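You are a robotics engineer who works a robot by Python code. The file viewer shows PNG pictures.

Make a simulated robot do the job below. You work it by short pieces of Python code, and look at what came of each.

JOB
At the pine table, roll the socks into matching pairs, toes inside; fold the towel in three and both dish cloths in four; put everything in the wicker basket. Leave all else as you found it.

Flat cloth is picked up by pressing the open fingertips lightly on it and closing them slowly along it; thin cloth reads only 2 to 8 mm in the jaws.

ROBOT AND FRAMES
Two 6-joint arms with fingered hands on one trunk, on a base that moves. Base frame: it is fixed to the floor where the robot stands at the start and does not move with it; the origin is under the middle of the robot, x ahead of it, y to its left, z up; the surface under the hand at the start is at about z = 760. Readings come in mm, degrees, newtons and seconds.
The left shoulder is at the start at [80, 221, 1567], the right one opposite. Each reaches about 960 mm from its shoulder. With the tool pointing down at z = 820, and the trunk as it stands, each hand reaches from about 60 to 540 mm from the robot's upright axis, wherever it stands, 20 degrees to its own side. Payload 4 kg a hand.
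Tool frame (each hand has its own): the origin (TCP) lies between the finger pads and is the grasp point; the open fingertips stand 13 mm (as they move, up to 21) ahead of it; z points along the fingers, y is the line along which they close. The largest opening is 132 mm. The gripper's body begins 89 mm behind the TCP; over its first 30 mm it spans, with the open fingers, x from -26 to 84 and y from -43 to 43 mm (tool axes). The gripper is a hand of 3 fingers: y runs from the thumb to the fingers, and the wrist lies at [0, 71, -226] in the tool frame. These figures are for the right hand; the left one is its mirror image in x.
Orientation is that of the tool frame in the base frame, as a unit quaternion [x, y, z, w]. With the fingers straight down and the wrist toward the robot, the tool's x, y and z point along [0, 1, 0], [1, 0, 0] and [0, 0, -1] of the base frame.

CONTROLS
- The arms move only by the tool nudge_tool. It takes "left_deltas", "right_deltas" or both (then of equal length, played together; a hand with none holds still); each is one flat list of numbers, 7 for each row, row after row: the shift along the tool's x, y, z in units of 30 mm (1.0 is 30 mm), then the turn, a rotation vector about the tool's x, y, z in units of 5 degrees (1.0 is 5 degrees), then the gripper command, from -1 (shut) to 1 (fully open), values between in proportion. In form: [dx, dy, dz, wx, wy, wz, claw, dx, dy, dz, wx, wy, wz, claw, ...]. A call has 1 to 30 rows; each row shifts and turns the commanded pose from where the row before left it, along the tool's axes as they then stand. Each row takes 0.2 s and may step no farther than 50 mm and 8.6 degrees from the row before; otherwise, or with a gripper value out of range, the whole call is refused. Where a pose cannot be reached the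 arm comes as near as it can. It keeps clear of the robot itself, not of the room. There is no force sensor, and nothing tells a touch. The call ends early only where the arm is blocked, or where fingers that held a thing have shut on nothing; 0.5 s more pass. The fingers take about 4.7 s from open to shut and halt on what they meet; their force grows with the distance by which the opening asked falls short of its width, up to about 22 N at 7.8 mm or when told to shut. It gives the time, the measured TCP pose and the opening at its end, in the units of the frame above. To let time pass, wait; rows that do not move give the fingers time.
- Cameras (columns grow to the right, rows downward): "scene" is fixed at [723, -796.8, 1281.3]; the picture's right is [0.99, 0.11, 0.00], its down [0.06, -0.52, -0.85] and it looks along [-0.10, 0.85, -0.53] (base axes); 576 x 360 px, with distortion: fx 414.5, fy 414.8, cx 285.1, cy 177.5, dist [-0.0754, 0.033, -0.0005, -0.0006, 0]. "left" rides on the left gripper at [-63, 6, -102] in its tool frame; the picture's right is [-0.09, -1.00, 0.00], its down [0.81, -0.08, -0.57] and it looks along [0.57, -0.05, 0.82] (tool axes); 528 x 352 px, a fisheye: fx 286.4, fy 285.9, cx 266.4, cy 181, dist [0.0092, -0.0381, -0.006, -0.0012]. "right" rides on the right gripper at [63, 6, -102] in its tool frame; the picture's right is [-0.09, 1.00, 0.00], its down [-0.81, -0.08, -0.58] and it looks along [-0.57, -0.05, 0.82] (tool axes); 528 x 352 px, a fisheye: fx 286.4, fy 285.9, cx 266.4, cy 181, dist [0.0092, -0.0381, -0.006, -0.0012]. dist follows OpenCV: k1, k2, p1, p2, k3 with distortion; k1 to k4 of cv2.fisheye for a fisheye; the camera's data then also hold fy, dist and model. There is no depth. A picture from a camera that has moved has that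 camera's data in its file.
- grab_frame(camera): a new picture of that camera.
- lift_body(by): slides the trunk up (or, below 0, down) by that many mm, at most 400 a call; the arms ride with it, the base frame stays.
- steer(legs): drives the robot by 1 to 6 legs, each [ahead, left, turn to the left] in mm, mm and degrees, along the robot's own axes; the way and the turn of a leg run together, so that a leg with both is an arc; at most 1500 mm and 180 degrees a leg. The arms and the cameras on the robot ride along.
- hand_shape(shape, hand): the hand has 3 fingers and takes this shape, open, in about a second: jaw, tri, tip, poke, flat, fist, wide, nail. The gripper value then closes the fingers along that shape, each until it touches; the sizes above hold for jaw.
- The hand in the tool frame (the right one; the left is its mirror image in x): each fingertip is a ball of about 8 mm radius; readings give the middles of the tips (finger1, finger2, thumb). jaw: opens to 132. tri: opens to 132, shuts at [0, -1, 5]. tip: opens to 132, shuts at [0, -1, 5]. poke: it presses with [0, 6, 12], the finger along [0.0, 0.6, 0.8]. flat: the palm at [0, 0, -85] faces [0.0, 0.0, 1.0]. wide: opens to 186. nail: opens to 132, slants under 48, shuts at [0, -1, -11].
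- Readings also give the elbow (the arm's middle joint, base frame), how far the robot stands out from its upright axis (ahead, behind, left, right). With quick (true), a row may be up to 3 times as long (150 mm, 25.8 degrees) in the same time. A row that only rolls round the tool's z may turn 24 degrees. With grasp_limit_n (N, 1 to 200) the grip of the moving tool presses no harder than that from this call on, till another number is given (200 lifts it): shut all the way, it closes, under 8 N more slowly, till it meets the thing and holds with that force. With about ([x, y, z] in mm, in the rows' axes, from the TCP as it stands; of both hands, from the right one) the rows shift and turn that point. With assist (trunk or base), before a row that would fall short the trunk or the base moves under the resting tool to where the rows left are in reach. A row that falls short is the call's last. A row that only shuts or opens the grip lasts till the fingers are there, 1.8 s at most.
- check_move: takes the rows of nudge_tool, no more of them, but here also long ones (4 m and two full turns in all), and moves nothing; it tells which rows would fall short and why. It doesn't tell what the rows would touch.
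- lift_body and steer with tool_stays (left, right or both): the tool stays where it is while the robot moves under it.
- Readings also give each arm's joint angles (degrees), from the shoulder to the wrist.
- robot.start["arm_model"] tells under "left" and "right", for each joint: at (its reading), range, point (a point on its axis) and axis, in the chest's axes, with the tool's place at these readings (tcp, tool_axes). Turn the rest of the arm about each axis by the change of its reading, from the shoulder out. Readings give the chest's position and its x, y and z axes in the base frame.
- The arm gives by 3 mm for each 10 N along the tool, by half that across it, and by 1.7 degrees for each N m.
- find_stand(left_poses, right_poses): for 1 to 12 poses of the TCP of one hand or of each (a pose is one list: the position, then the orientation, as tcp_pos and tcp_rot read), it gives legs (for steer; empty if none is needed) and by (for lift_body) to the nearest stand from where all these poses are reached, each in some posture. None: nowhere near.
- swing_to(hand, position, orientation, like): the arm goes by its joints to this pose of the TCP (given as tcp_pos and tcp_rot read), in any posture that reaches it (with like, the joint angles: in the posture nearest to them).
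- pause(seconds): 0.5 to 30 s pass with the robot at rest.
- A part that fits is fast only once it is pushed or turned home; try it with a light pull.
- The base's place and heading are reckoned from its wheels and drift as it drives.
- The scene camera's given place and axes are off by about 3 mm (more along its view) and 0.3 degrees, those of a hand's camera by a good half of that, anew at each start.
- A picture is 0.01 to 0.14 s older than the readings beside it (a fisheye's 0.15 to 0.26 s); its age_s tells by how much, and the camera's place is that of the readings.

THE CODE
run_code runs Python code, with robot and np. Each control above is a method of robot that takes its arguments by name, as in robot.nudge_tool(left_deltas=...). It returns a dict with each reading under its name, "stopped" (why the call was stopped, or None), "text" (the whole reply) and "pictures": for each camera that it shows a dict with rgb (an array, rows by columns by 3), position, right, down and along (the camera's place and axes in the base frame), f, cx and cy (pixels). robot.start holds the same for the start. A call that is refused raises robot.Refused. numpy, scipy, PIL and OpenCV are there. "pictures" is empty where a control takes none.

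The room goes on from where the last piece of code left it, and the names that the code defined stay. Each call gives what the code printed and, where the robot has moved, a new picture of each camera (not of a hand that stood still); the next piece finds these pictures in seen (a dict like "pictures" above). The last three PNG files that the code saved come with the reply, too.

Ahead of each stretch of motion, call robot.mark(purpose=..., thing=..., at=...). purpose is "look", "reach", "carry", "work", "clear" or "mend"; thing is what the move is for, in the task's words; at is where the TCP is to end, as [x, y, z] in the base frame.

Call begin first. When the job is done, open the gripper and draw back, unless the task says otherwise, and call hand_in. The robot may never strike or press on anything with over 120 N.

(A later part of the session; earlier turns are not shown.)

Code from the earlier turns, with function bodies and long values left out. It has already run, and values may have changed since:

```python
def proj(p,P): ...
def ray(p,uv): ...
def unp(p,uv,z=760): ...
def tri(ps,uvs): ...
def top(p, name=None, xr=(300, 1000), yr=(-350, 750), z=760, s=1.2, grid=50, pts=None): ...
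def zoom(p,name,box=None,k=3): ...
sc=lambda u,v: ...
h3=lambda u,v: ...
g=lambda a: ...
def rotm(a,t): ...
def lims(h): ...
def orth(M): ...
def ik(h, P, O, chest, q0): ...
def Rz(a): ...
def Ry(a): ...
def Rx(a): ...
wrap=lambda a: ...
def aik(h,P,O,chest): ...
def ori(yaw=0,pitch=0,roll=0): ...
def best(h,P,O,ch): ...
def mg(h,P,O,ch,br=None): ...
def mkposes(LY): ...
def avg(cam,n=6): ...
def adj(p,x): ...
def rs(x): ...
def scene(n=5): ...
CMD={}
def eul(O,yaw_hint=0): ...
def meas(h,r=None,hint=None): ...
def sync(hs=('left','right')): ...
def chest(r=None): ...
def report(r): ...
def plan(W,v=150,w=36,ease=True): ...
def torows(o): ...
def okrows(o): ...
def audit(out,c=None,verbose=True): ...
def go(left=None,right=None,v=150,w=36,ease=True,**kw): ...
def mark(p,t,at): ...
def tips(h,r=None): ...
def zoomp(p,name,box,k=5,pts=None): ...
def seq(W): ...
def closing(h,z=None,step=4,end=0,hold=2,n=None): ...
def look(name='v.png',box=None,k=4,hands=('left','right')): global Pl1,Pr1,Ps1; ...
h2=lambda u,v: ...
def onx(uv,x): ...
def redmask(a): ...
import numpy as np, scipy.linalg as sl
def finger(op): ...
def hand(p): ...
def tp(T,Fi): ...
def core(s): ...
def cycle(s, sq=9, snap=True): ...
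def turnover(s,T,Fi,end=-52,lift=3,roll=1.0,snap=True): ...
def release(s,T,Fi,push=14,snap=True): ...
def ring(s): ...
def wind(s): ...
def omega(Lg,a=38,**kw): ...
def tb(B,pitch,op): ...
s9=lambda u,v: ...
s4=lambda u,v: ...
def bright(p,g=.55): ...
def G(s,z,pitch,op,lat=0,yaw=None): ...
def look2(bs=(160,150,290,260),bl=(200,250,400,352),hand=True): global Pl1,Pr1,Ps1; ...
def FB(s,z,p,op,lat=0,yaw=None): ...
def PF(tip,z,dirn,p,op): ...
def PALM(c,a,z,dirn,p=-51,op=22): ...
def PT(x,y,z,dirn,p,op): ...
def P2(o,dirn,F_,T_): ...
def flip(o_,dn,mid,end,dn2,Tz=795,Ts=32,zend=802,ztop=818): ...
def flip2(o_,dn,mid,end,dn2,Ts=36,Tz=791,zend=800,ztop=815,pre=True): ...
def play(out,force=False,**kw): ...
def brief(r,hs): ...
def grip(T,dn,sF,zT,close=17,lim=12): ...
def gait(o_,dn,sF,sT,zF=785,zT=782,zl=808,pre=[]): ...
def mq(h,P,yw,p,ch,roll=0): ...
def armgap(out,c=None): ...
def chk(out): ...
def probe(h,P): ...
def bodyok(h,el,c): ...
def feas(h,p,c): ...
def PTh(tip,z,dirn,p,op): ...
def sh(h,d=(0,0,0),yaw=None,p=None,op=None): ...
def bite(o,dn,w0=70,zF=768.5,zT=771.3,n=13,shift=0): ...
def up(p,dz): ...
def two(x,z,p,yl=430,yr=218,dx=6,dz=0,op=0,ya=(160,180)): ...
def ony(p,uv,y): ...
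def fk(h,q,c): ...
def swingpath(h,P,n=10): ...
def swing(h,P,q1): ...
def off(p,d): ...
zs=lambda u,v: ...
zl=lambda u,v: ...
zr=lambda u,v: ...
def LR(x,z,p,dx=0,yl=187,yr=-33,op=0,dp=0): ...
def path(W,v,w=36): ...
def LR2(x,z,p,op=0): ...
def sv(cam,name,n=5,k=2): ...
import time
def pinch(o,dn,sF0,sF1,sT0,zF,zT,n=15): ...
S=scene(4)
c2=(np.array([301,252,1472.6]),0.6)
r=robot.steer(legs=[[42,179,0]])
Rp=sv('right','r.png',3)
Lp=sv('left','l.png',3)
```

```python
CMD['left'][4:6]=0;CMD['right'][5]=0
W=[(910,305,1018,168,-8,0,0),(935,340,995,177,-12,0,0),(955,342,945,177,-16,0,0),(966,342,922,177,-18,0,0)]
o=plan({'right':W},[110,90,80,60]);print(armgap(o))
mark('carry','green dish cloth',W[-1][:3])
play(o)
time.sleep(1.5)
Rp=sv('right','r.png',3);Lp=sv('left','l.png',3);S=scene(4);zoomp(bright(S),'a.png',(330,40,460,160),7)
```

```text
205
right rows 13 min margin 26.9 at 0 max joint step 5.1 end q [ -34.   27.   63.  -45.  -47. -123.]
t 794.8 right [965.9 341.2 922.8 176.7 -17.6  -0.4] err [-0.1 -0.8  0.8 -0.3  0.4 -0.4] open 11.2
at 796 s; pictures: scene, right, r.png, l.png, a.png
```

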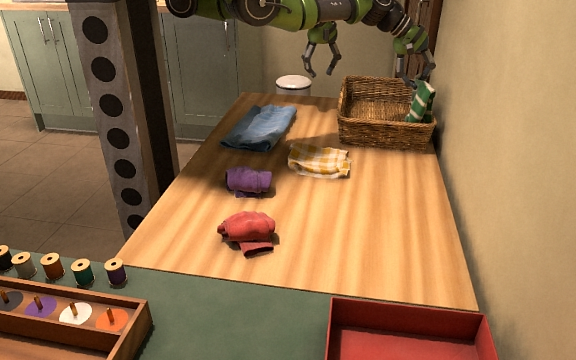

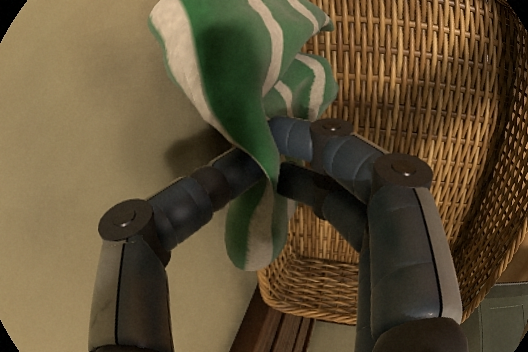

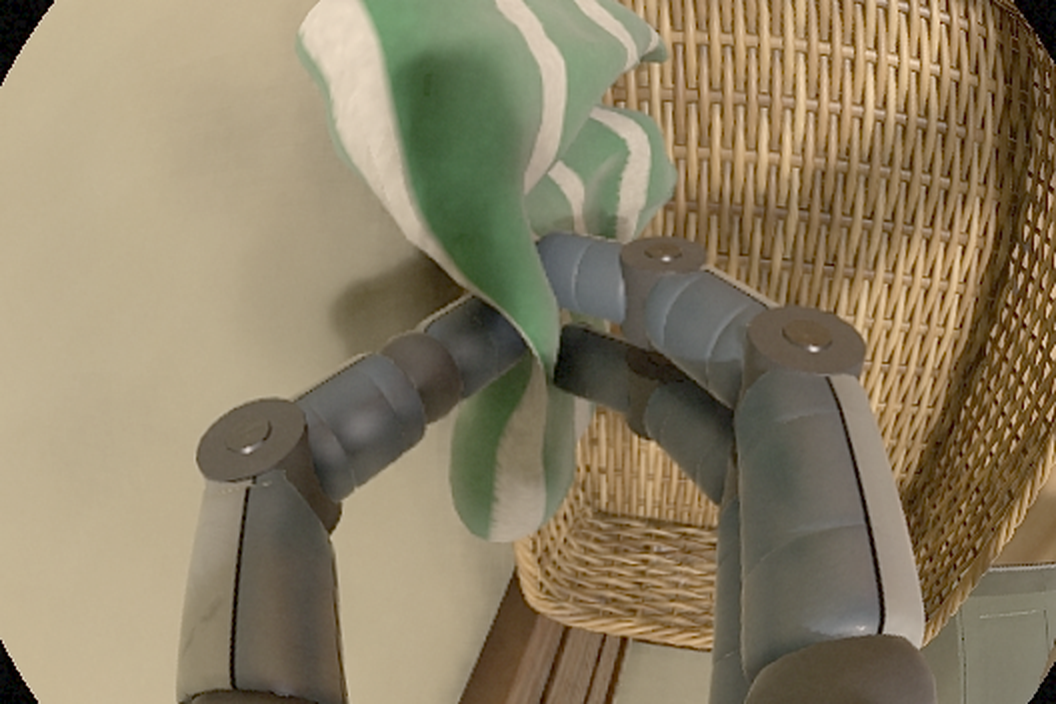

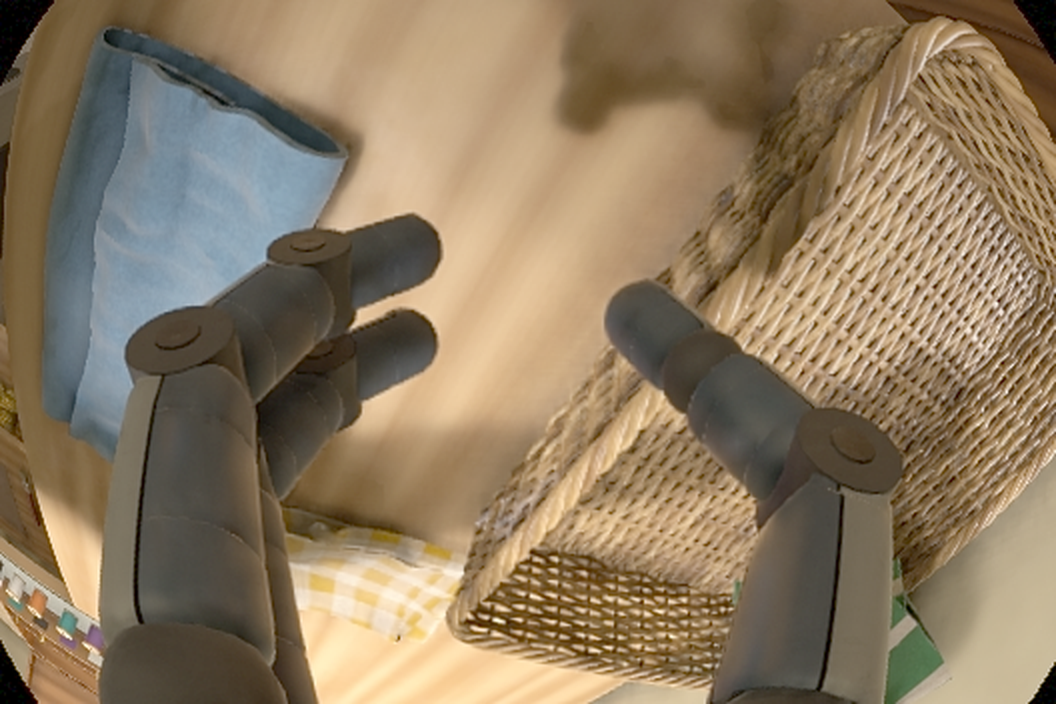

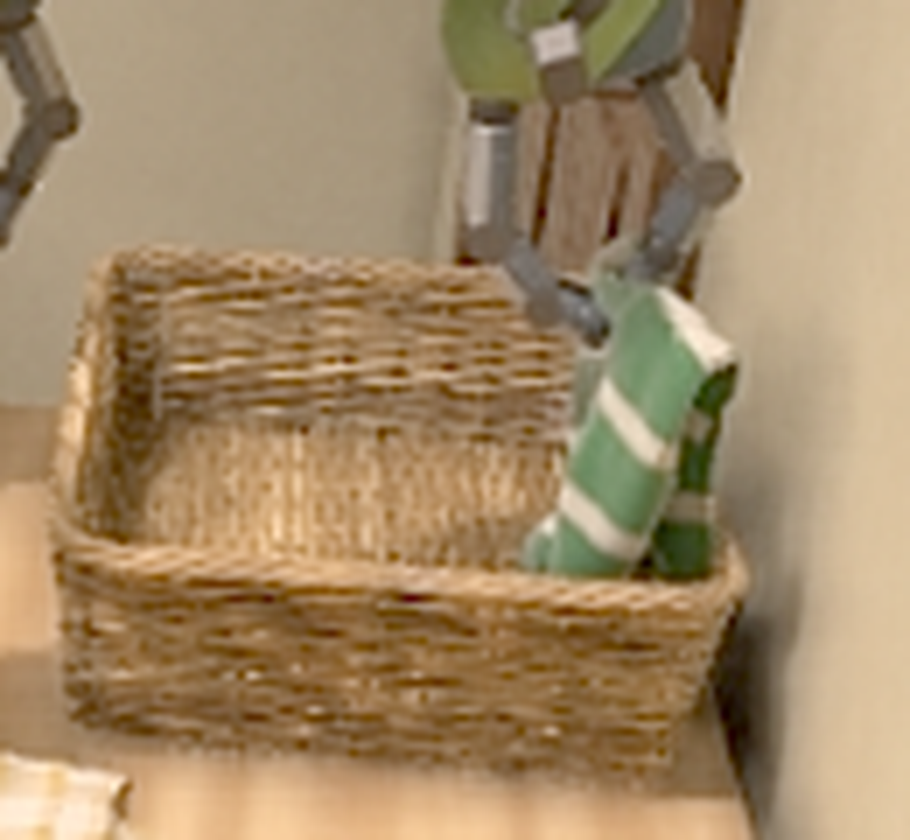

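```python
print(unp(Rp,(333,25),785),unp(Rp,(336,95),790))
W=[(968,342,908,177,-18,0,0),(925,343,895,177,-18,0,0),(872,345,848,177,-16,0,0),(838,346,812,177,-10,0,0)]
o=plan({'right':W},[40,70,70,60]);print(armgap(o))
play(o)
Rp=sv('right','r.png',3);Lp=sv('left','l.png',3);S=scene(4);zoomp(bright(S),'a.png',(330,40,460,160),7)
```

```text
[[947.7 297.9 785. ]] [[949.1 355.8 790. ]]
139
right rows 16 min margin 46.7 at 3 max joint step 3.2 end q [ -42.   16.   63.  -46.  -49. -113.]
t 799.3 right [837.7 345.4 812.7 177.2 -10.1  -0.1] err [-0.3 -0.6  0.7  0.2 -0.1 -0.1] open 11.2
at 799 s; pictures: scene, right, r.png, l.png, a.png
```

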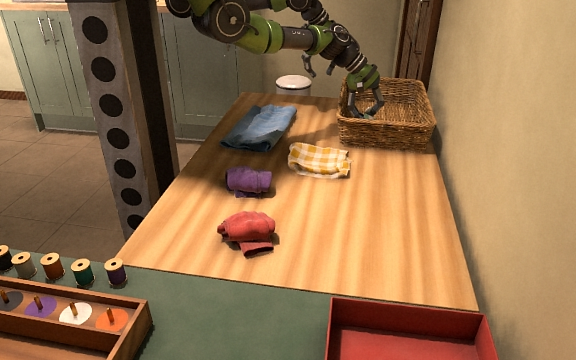

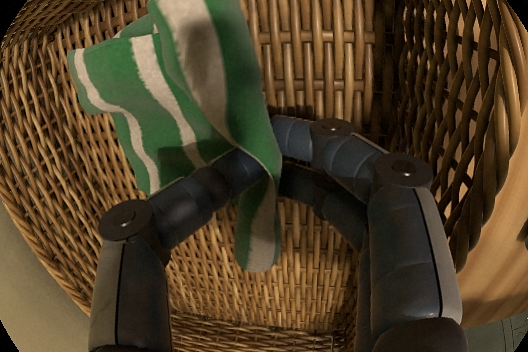

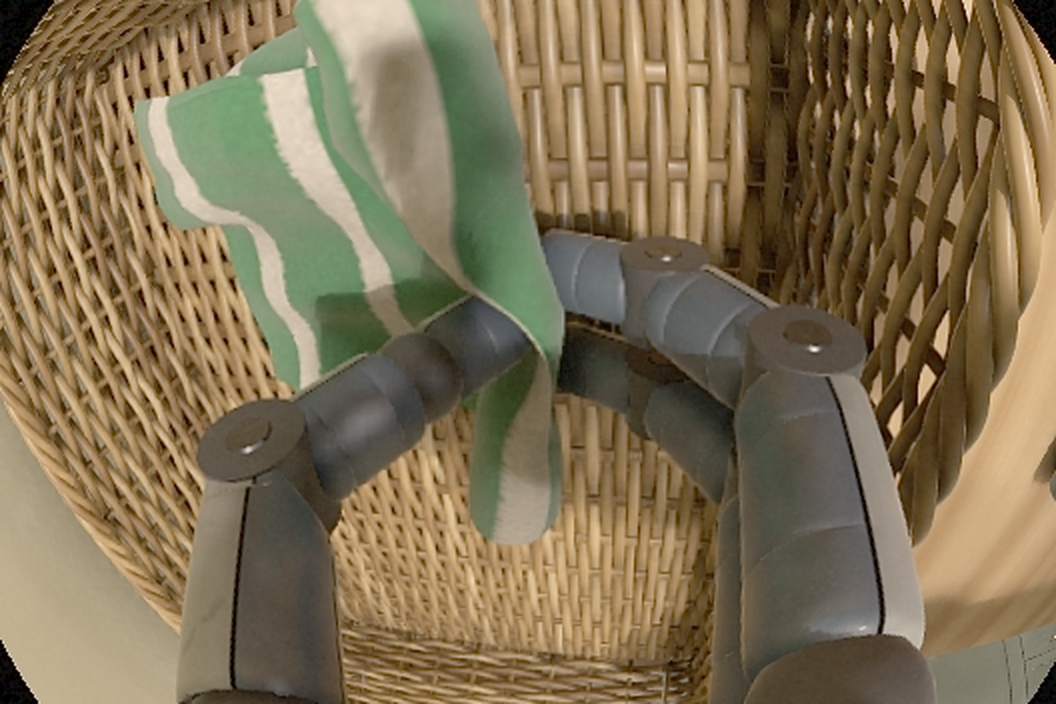

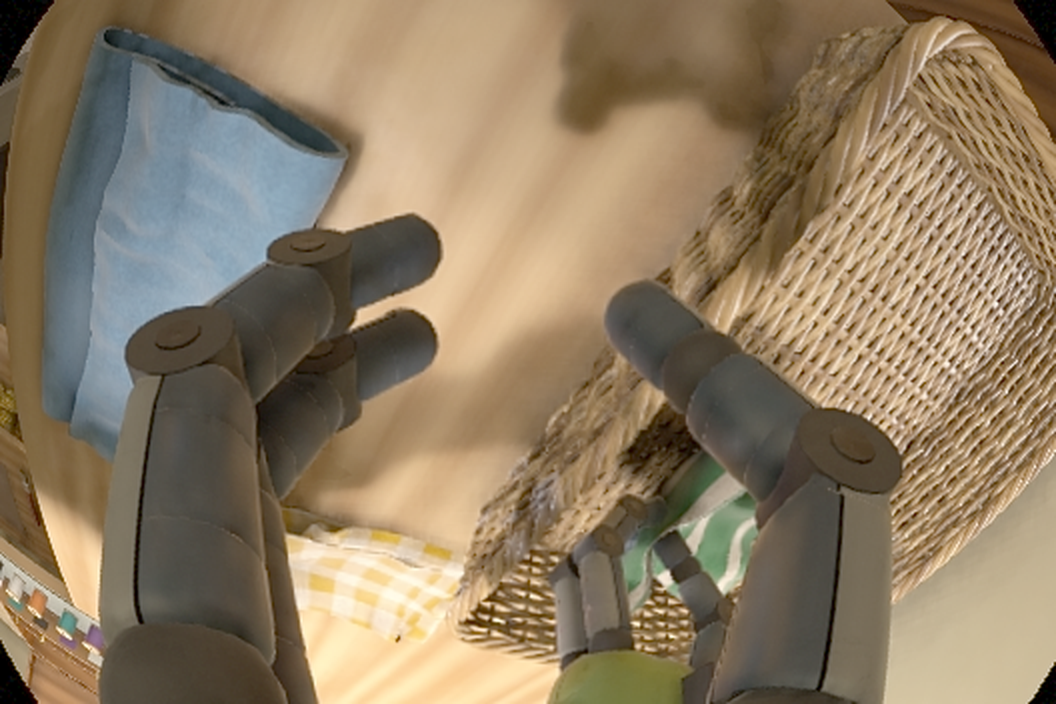

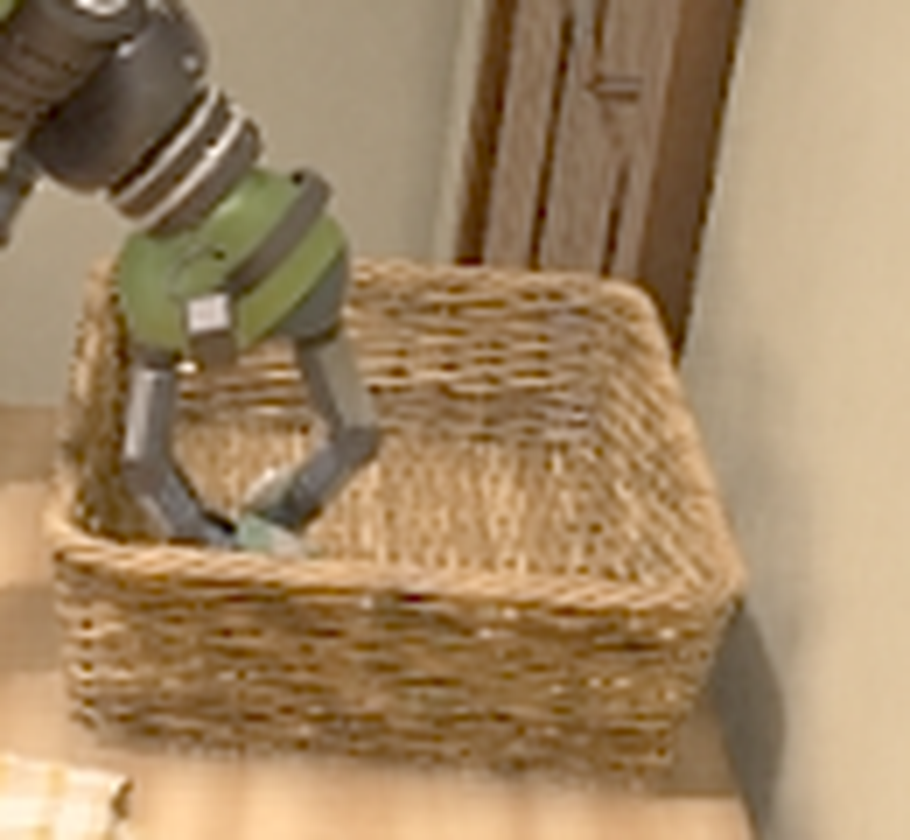

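```python
W=[(828,346,792,177,-4,0,0),(831,346,794,177,-1,0,20),(836,344,815,177,0,0,32),(842,325,890,176,0,0,36)]
mark('clear','green dish cloth',W[-1][:3])
go(right=W,v=[50,30,60,110])
Rp=sv('right','r.png',4);Lp=sv('left','l.png',3)
top(bright(Rp),'a.png',(760,1020),(230,470),z=774,s=3.6,grid=20)
```

```text
right rows 13 min margin 38.3 at 13 max joint step 5.5 end q [ -36.   17.   78.  -28.  -65. -134.]
t 802.3 right [841.9 323.6 890.3 176.3  -0.2  -0.1] err [-0.1 -1.4  0.3  0.3 -0.2 -0.1] open 35.6
at 802 s; pictures: scene, right, r.png, l.png, a.png
```

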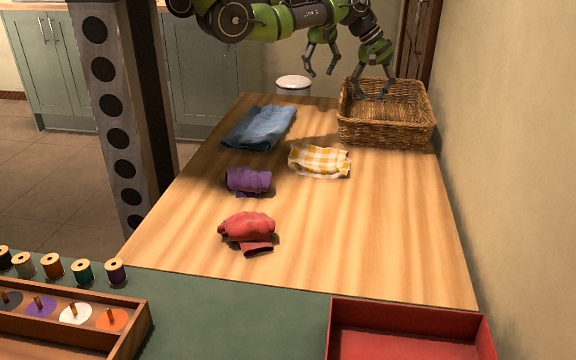

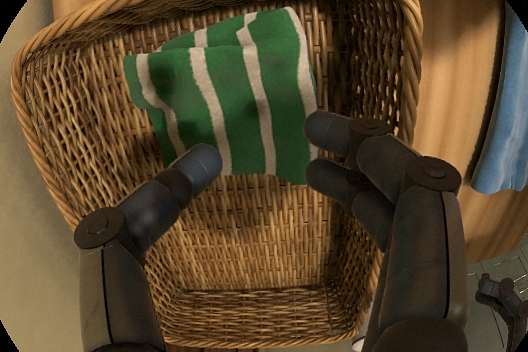

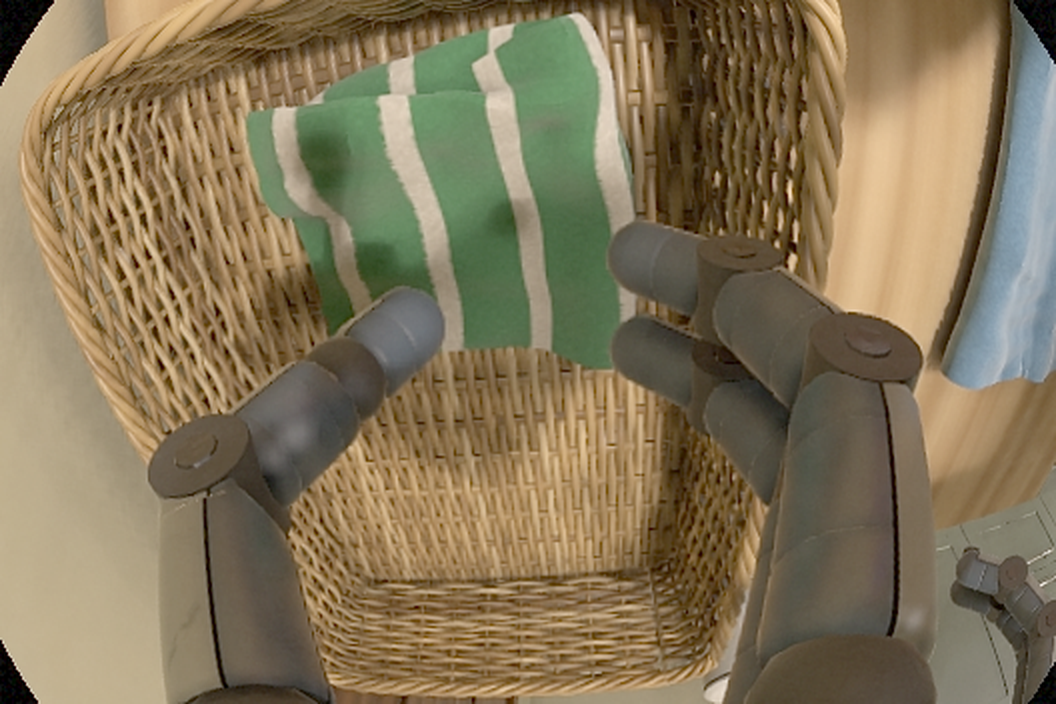

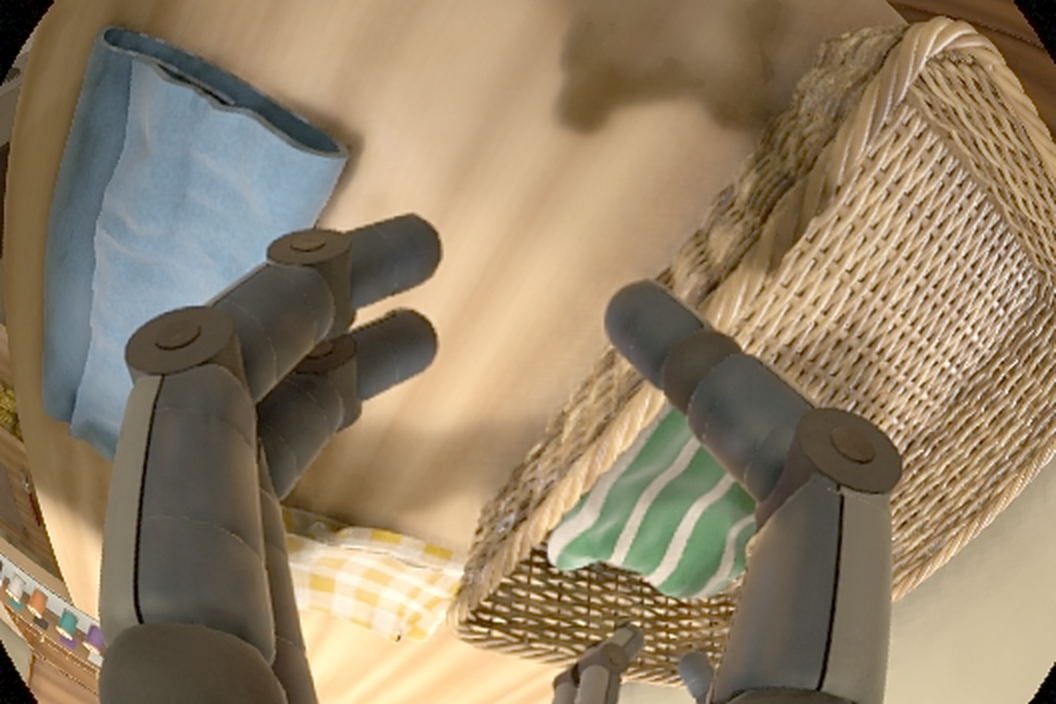

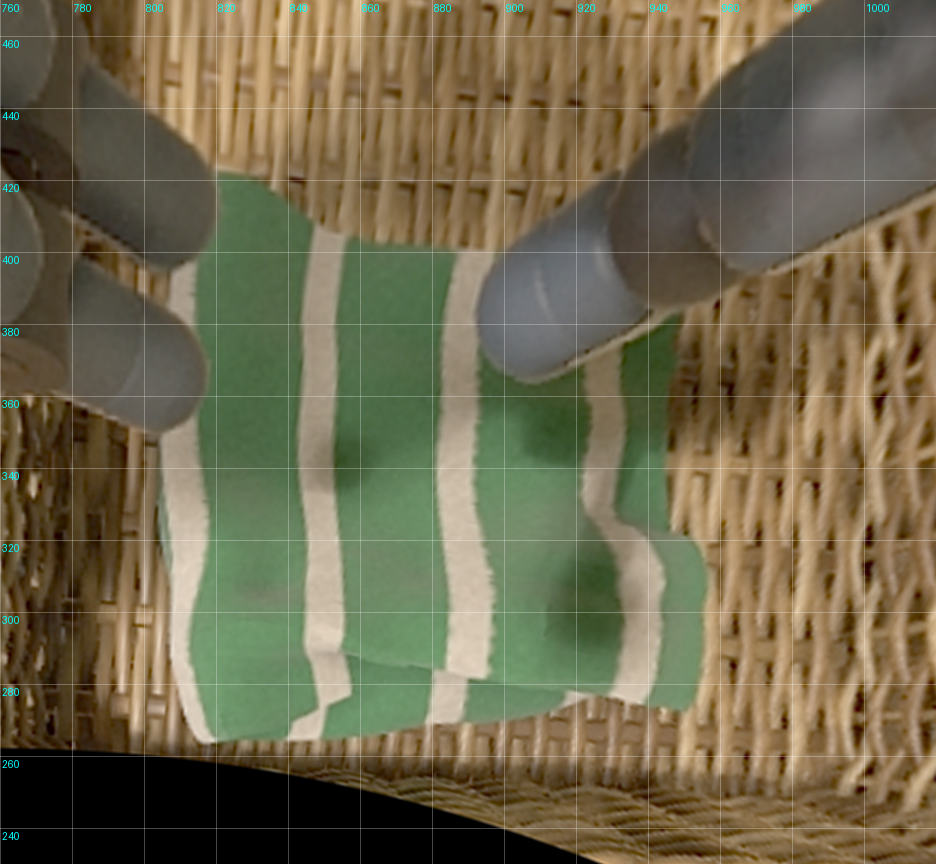

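```python
c=chest();print(c)
for dz in (0,-50,-90):
  c2=(c[0]+[0,0,dz],c[1]);print('trunk',dz)
  print(' R',[feas('right',P+(0,0),c2) for P in [(650,146,775,180,0),(700,200,1015,180,0),(935,500,1010,177,-12),(975,505,910,177,-18),(880,505,848,177,-16),(838,505,792,177,-4)]])
  print(' L',[feas('left',P+(0,0),c2) for P in [(650,146,775,-180,0),(700,200,1015,-170,0),(870,520,1010,-110,5),(890,550,950,-93,5),(892,558,910,-93,0),(887,470,848,-93,-10),(884,420,792,-93,-15)]])
  print(' towel',[feas(h,P+(0,0),c2) for h,P in [('right',(595,240,778,174,0)),('left',(615,410,778,-176,0)),('right',(780,330,1020,174,0)),('left',(795,505,1020,-168,0)),('right',(935,335,810,176,0)),('left',(947,510,810,-168,0))]])
```

```text
(array([ 302.4,  255.3, 1472.8]), np.float64(0.7849815639693174))
trunk 0
 R [(35, 81), (18, 64), (32, 4), (-99, -99), (-99, -99), (-99, -99)]
 L [(48, 4), (20, 167), (15, 217), (17, 225), (23, 221), (23, 176), (8, 127)]
 towel [(49, 117), (33, 88), (26, 137), (0, 221), (8, 73), (7, 224)]
trunk -50
 R [(30, 87), (13, 49), (41, 5), (-99, -99), (19, -1), (-99, -99)]
 L [(46, 14), (13, 149), (9, 216), (11, 226), (17, 221), (17, 179), (20, 145)]
 towel [(41, 125), (29, 93), (19, 123), (-1, 222), (34, 95), (5, 224)]
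trunk -90
 R [(27, 89), (9, 198), (43, 2), (11, -15), (33, 13), (23, 4)]
 L [(41, 17), (7, 131), (4, 216), (6, 226), (12, 222), (13, 179), (14, 150)]
 towel [(34, 129), (26, 96), (14, 110), (-1, 223), (37, 101), (4, 224)]
at 802 s; pictures: none, as the robot has not moved
```

```python
for yaw,p in ((-175,0),(-175,5),(-180,5),(-185,3),(-175,10)): print(yaw,p,feas('left',(650,146,775,yaw,p,0,30),c),feas('left',(650,146,820,yaw,p,0,30),c))
wl=[(680,420,905,-163,0,0,36),(660,250,880,-172,2,0,36),(648,150,825,-175,4,0,36)]
wr=[(800,235,925,175,0,0,36),(735,60,925,173,0,0,38),(700,-40,920,170,0,0,40)]
o=plan({'left':wl,'right':wr},170);chk(o)
```

```text
-175 0 (47, -1) (44, 9)
-175 5 (50, 159) (43, 168)
-180 5 (50, 163) (46, 6)
-185 3 (50, 4) (49, 13)
-175 10 (49, 153) (42, 161)
left rows 13 min margin 19.0 at 0 max joint step 7.1 end q [ -57.    3.   86.  -33.  -73. -113.]
right rows 13 min margin -6.4 at 12 max joint step 354.2 end q [ 15. -19. 122.   3. -63. 175.]
gap 178
right hand would fall short: row 11, 12, 13 (row 11: joint 6 at its end (1 is at the shoulder); short by 18.0 mm and 0.0 degrees; the last pose is in reach with the trunk moved by 100.0 mm; with assist the robot looks for a place from which the rows are in reach)
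left fingertips at the last pose, as now bent (base frame): [[622.0, 159.0, 822.0], [623.0, 135.0, 822.0], [674.0, 152.0, 819.0]]
right fingertips at the last pose, as now bent (base frame): [[672.0, -49.0, 914.0], [677.0, -26.0, 914.0], [727.0, -47.0, 915.0]]
at 802 s; pictures: scene
```

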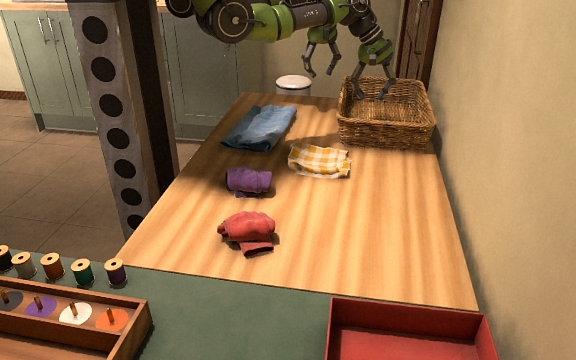

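```python
wr=[(800,235,925,174,0,0,36),(745,70,925,166,0,0,38),(720,-20,920,158,0,0,40)]
o=plan({'left':wl,'right':wr},170);print(armgap(o))
mark('reach','yellow dish cloth',wl[-1][:3])
play(o)
Lp=sv('left','l.png',4);Rp=sv('right','r.png',3)
top(bright(Lp),'a.png',(580,820),(50,250),z=774,s=4,grid=20)
```

```text
155
left rows 13 min margin 19.0 at 0 max joint step 6.8 end q [ -57.    3.   86.  -33.  -73. -113.]
right rows 13 min margin 9.3 at 13 max joint step 8.0 end q [   7.  -16.  120.  -11.  -65. -163.]
t 806.2 left [ 648.2  149.2  825.5 -174.8    4.    -0.1] err [ 0.2 -0.8  0.5  0.2 -0.  -0.1] open 33.5
t 806.2 right [720.5 -22.3 919.1 158.   -0.   -0.3] err [ 0.5 -2.3 -0.9 -0.  -0.  -0.3] open 38.7
at 806 s; pictures: scene, right, left, l.png, r.png, a.png
```

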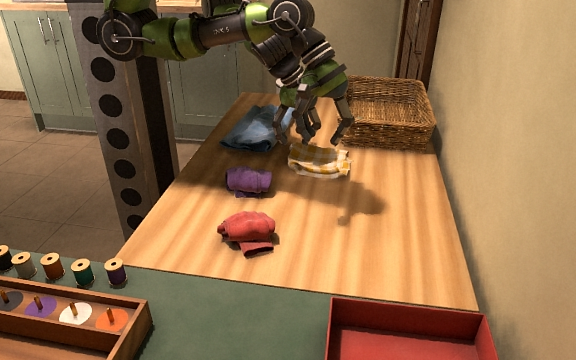

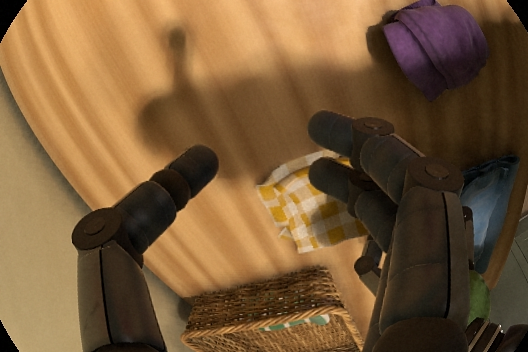

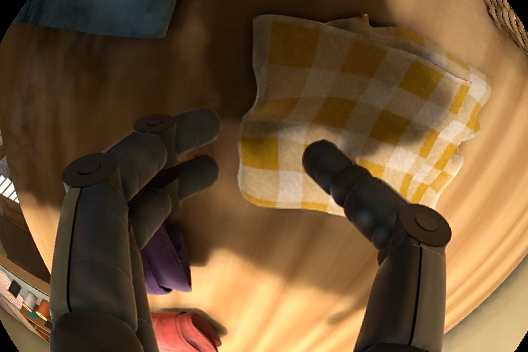

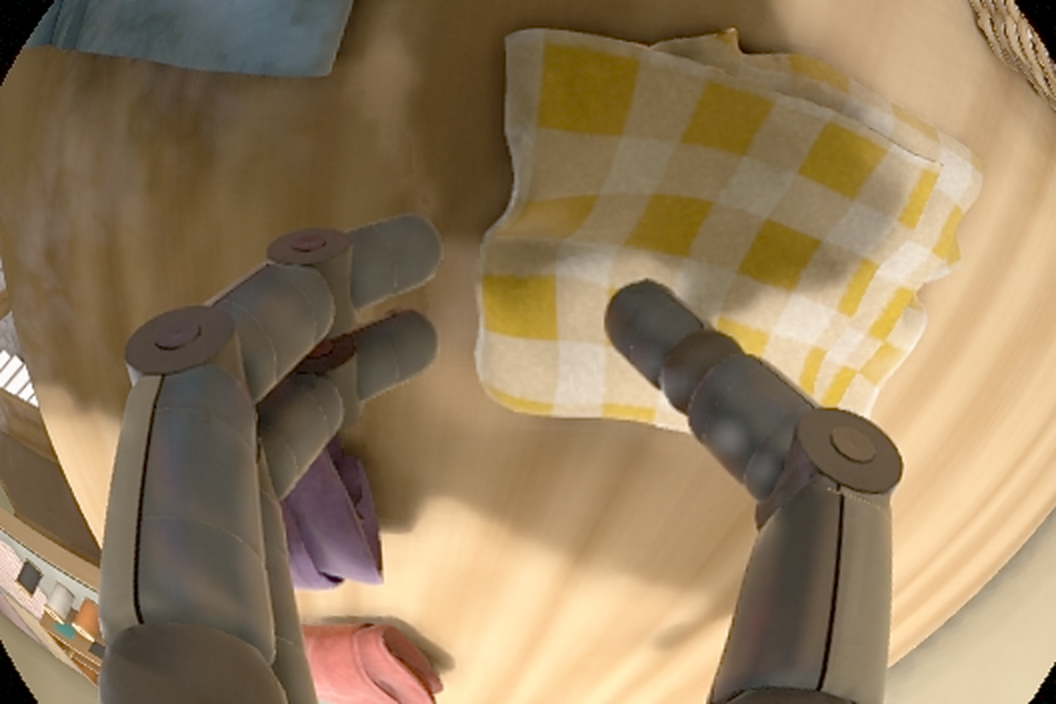

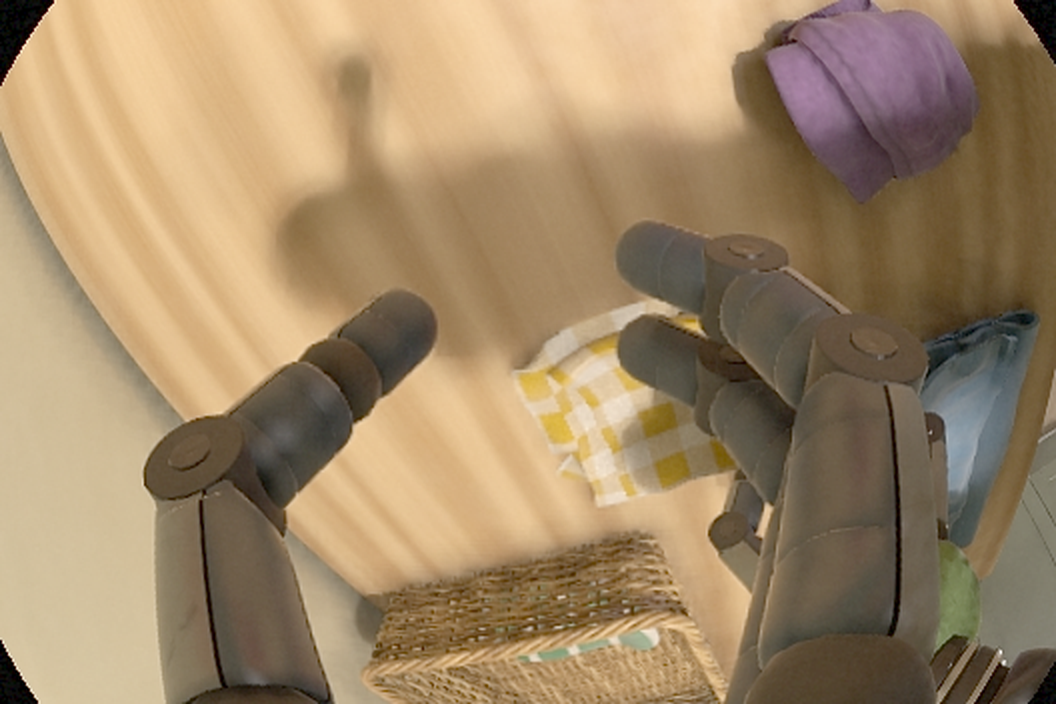

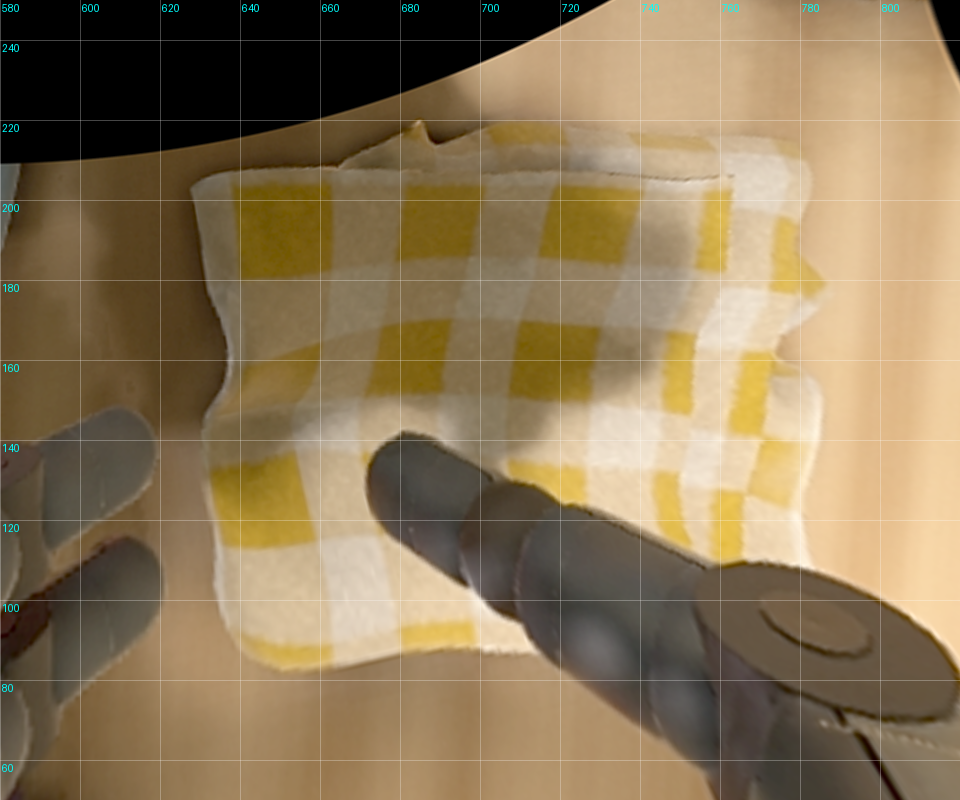

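```python
oE=(659,147); dE=-360
BL=pinch(oE,dE,-40,-22,0,769.3,771.0,n=8)
print(np.round(BL[0],1),np.round(BL[-1],1))
o=plan({'left':[up(BL[0],22),up(BL[0],8),BL[0]]},[70,50,25]);chk(o)
```

```text
[ 638.8  147.   774.9 -180.    -2.2    0.    24. ] [ 644.8  147.   774.9 -180.    -2.2    0.     0. ]
left rows 7 min margin 42.5 at 0 max joint step 3.4 end q [ -61.    1.   78.  -42.  -62. -105.]
gap 155
every row is in reach
left fingertips at the last pose, as now bent (base frame): [[614.0, 158.0, 769.0], [613.0, 134.0, 769.0], [666.0, 146.0, 772.0]]
at 806 s; pictures: scene
```

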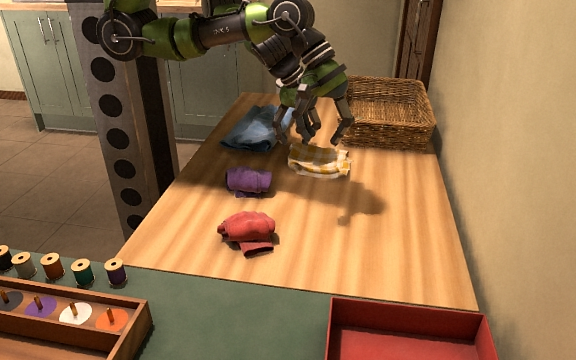

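```python
mark('reach','yellow dish cloth',BL[0][:3])
play(o)
print(tips('left'))
Lp=sv('left','l0.png',3)
play(seq({'left':BL[1:]+[BL[-1]]*2}))
mark('carry','yellow dish cloth',(890,555,910))
go(left=[off(BL[-1],(12,0,50))],v=60)
Lp=sv('left','l.png',3);S=scene(4);zoomp(bright(S),'a.png',(260,100,380,200),8)
```

```text
left rows 7 min margin 42.5 at 0 max joint step 3.4 end q [ -61.    1.   78.  -42.  -62. -105.]
t 807.9 left [ 638.4  146.3  776.5 -180.2   -2.2   -0.2] err [-0.4 -0.7  1.6 -0.2 -0.  -0.2] open 23.9
[[618.4 158.7 770.5]
 [618.  133.7 771.5]
 [659.  145.6 773.3]]
left rows 10 min margin 45.7 at 0 max joint step 0.1 end q [ -61.    2.   77.  -41.  -62. -106.]
t 810.4 left [ 644.2  146.1  776.3 -180.2   -2.2   -0.2] err [-0.6 -0.9  1.4 -0.2 -0.  -0.2] open 7.0
left rows 6 min margin 46.4 at 0 max joint step 2.0 end q [ -59.    1.   87.  -38.  -67. -113.]
t 812.1 left [ 656.3  146.3  825.9 -180.2   -2.2   -0.2] err [-0.5 -0.7  1.  -0.2 -0.  -0.2] open 5.2
at 812 s; pictures: scene, left, l0.png, l.png, a.png
```

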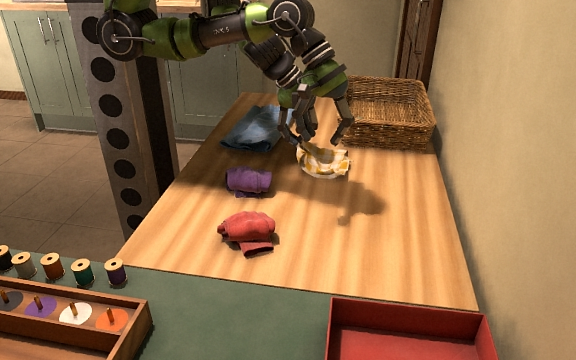

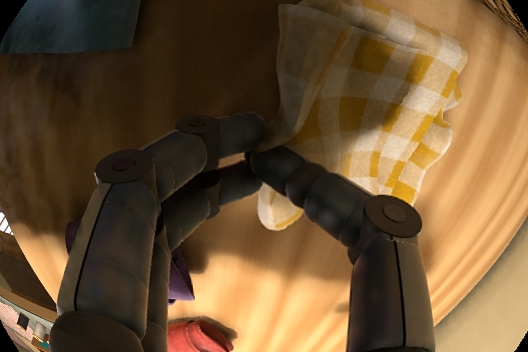

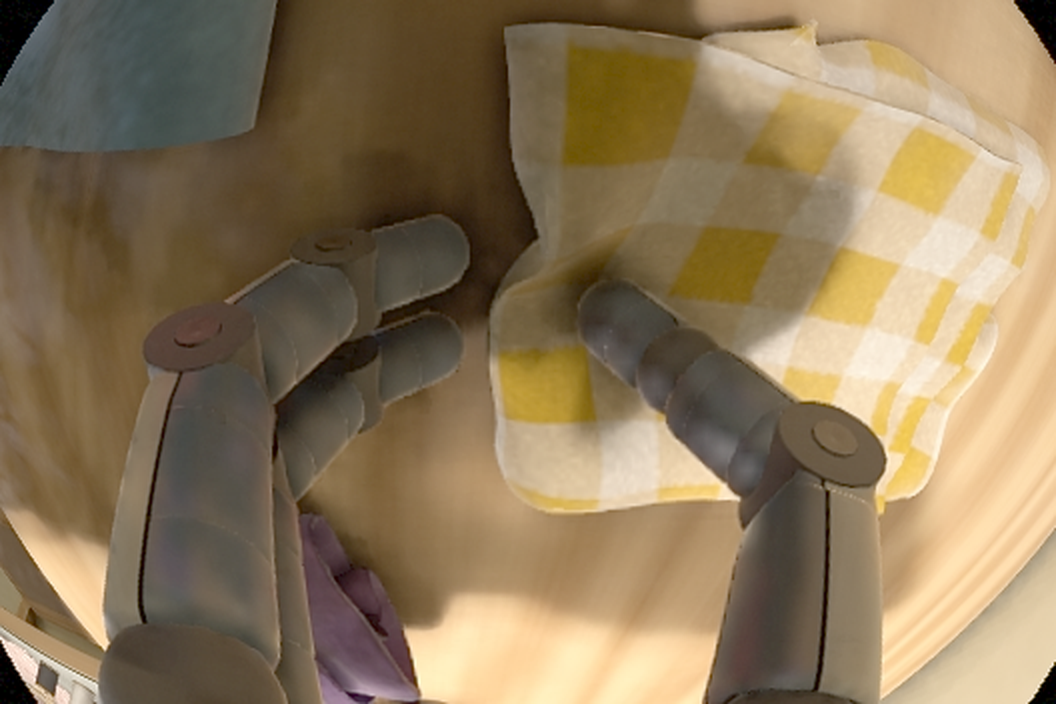

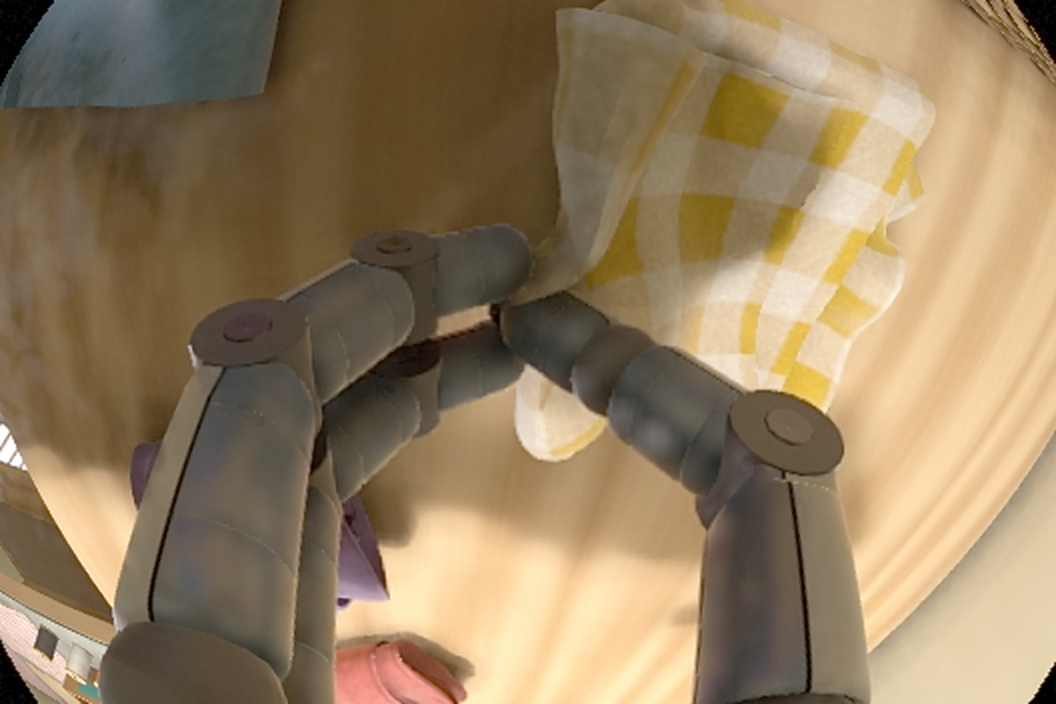

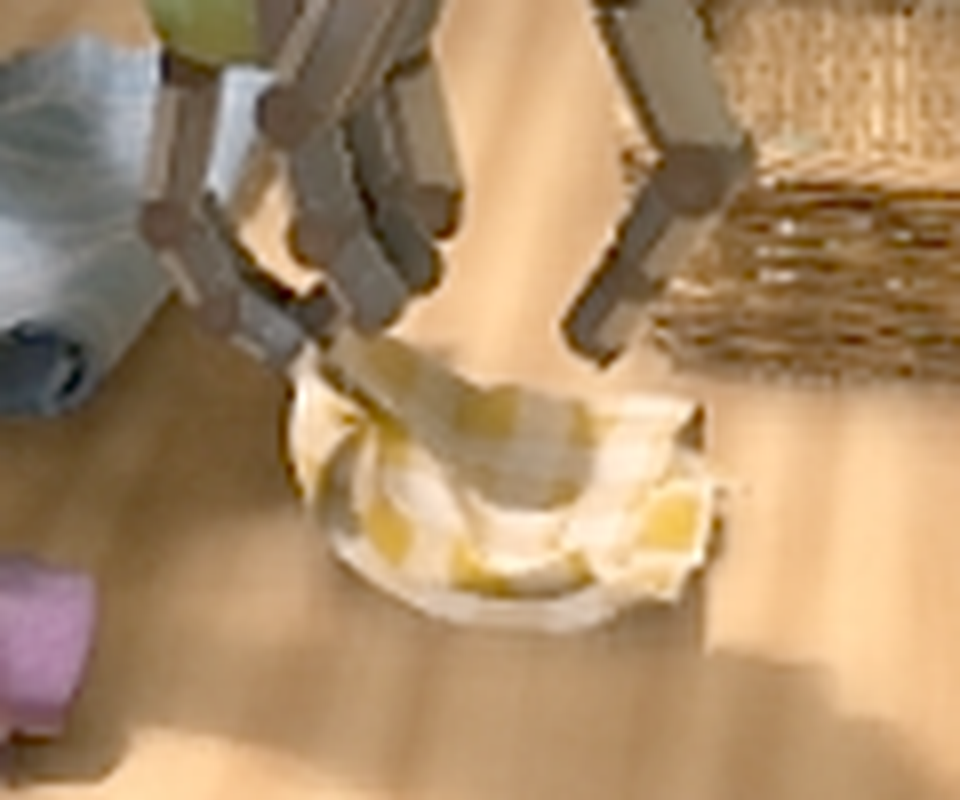

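```python
mark('mend','yellow dish cloth',(680,147,776))
go(left=[up(BL[-1],1.5)],v=60)
rows=[P2(oE,dE,(-24-4*t,770.5+3*t),(-8+52*t,772.2)) for t in np.linspace(0,1,11)[1:]]
play(seq({'left':rows+[rows[-1]]}))
print(tips('left'))
Lp=sv('left','l.png',3);S=scene(4);zoomp(bright(S),'a.png',(260,100,380,200),8)
top(bright(Lp),'b.png',(580,820),(50,250),z=772,s=4,grid=20)
```

```text
left rows 6 min margin 46.4 at 6 max joint step 1.9 end q [ -61.    2.   78.  -41.  -62. -106.]
t 813.6 left [ 644.7  146.1  778.  -180.2   -2.2   -0.2] err [-0.1 -0.9  1.6 -0.2 -0.  -0.2] open 4.9
left rows 11 min margin 45.7 at 1 max joint step 2.0 end q [ -56.    4.   75.  -37.  -61. -112.]
t 816.1 left [ 666.8  146.1  779.  -180.1    1.     0. ] err [-0.3 -0.9  1.4 -0.1 -0.1  0. ] open 54.9
[[631.5 158.2 774.6]
 [632.  134.1 775.2]
 [702.9 145.9 774. ]]
at 816 s; pictures: scene, left, l.png, a.png, b.png
```

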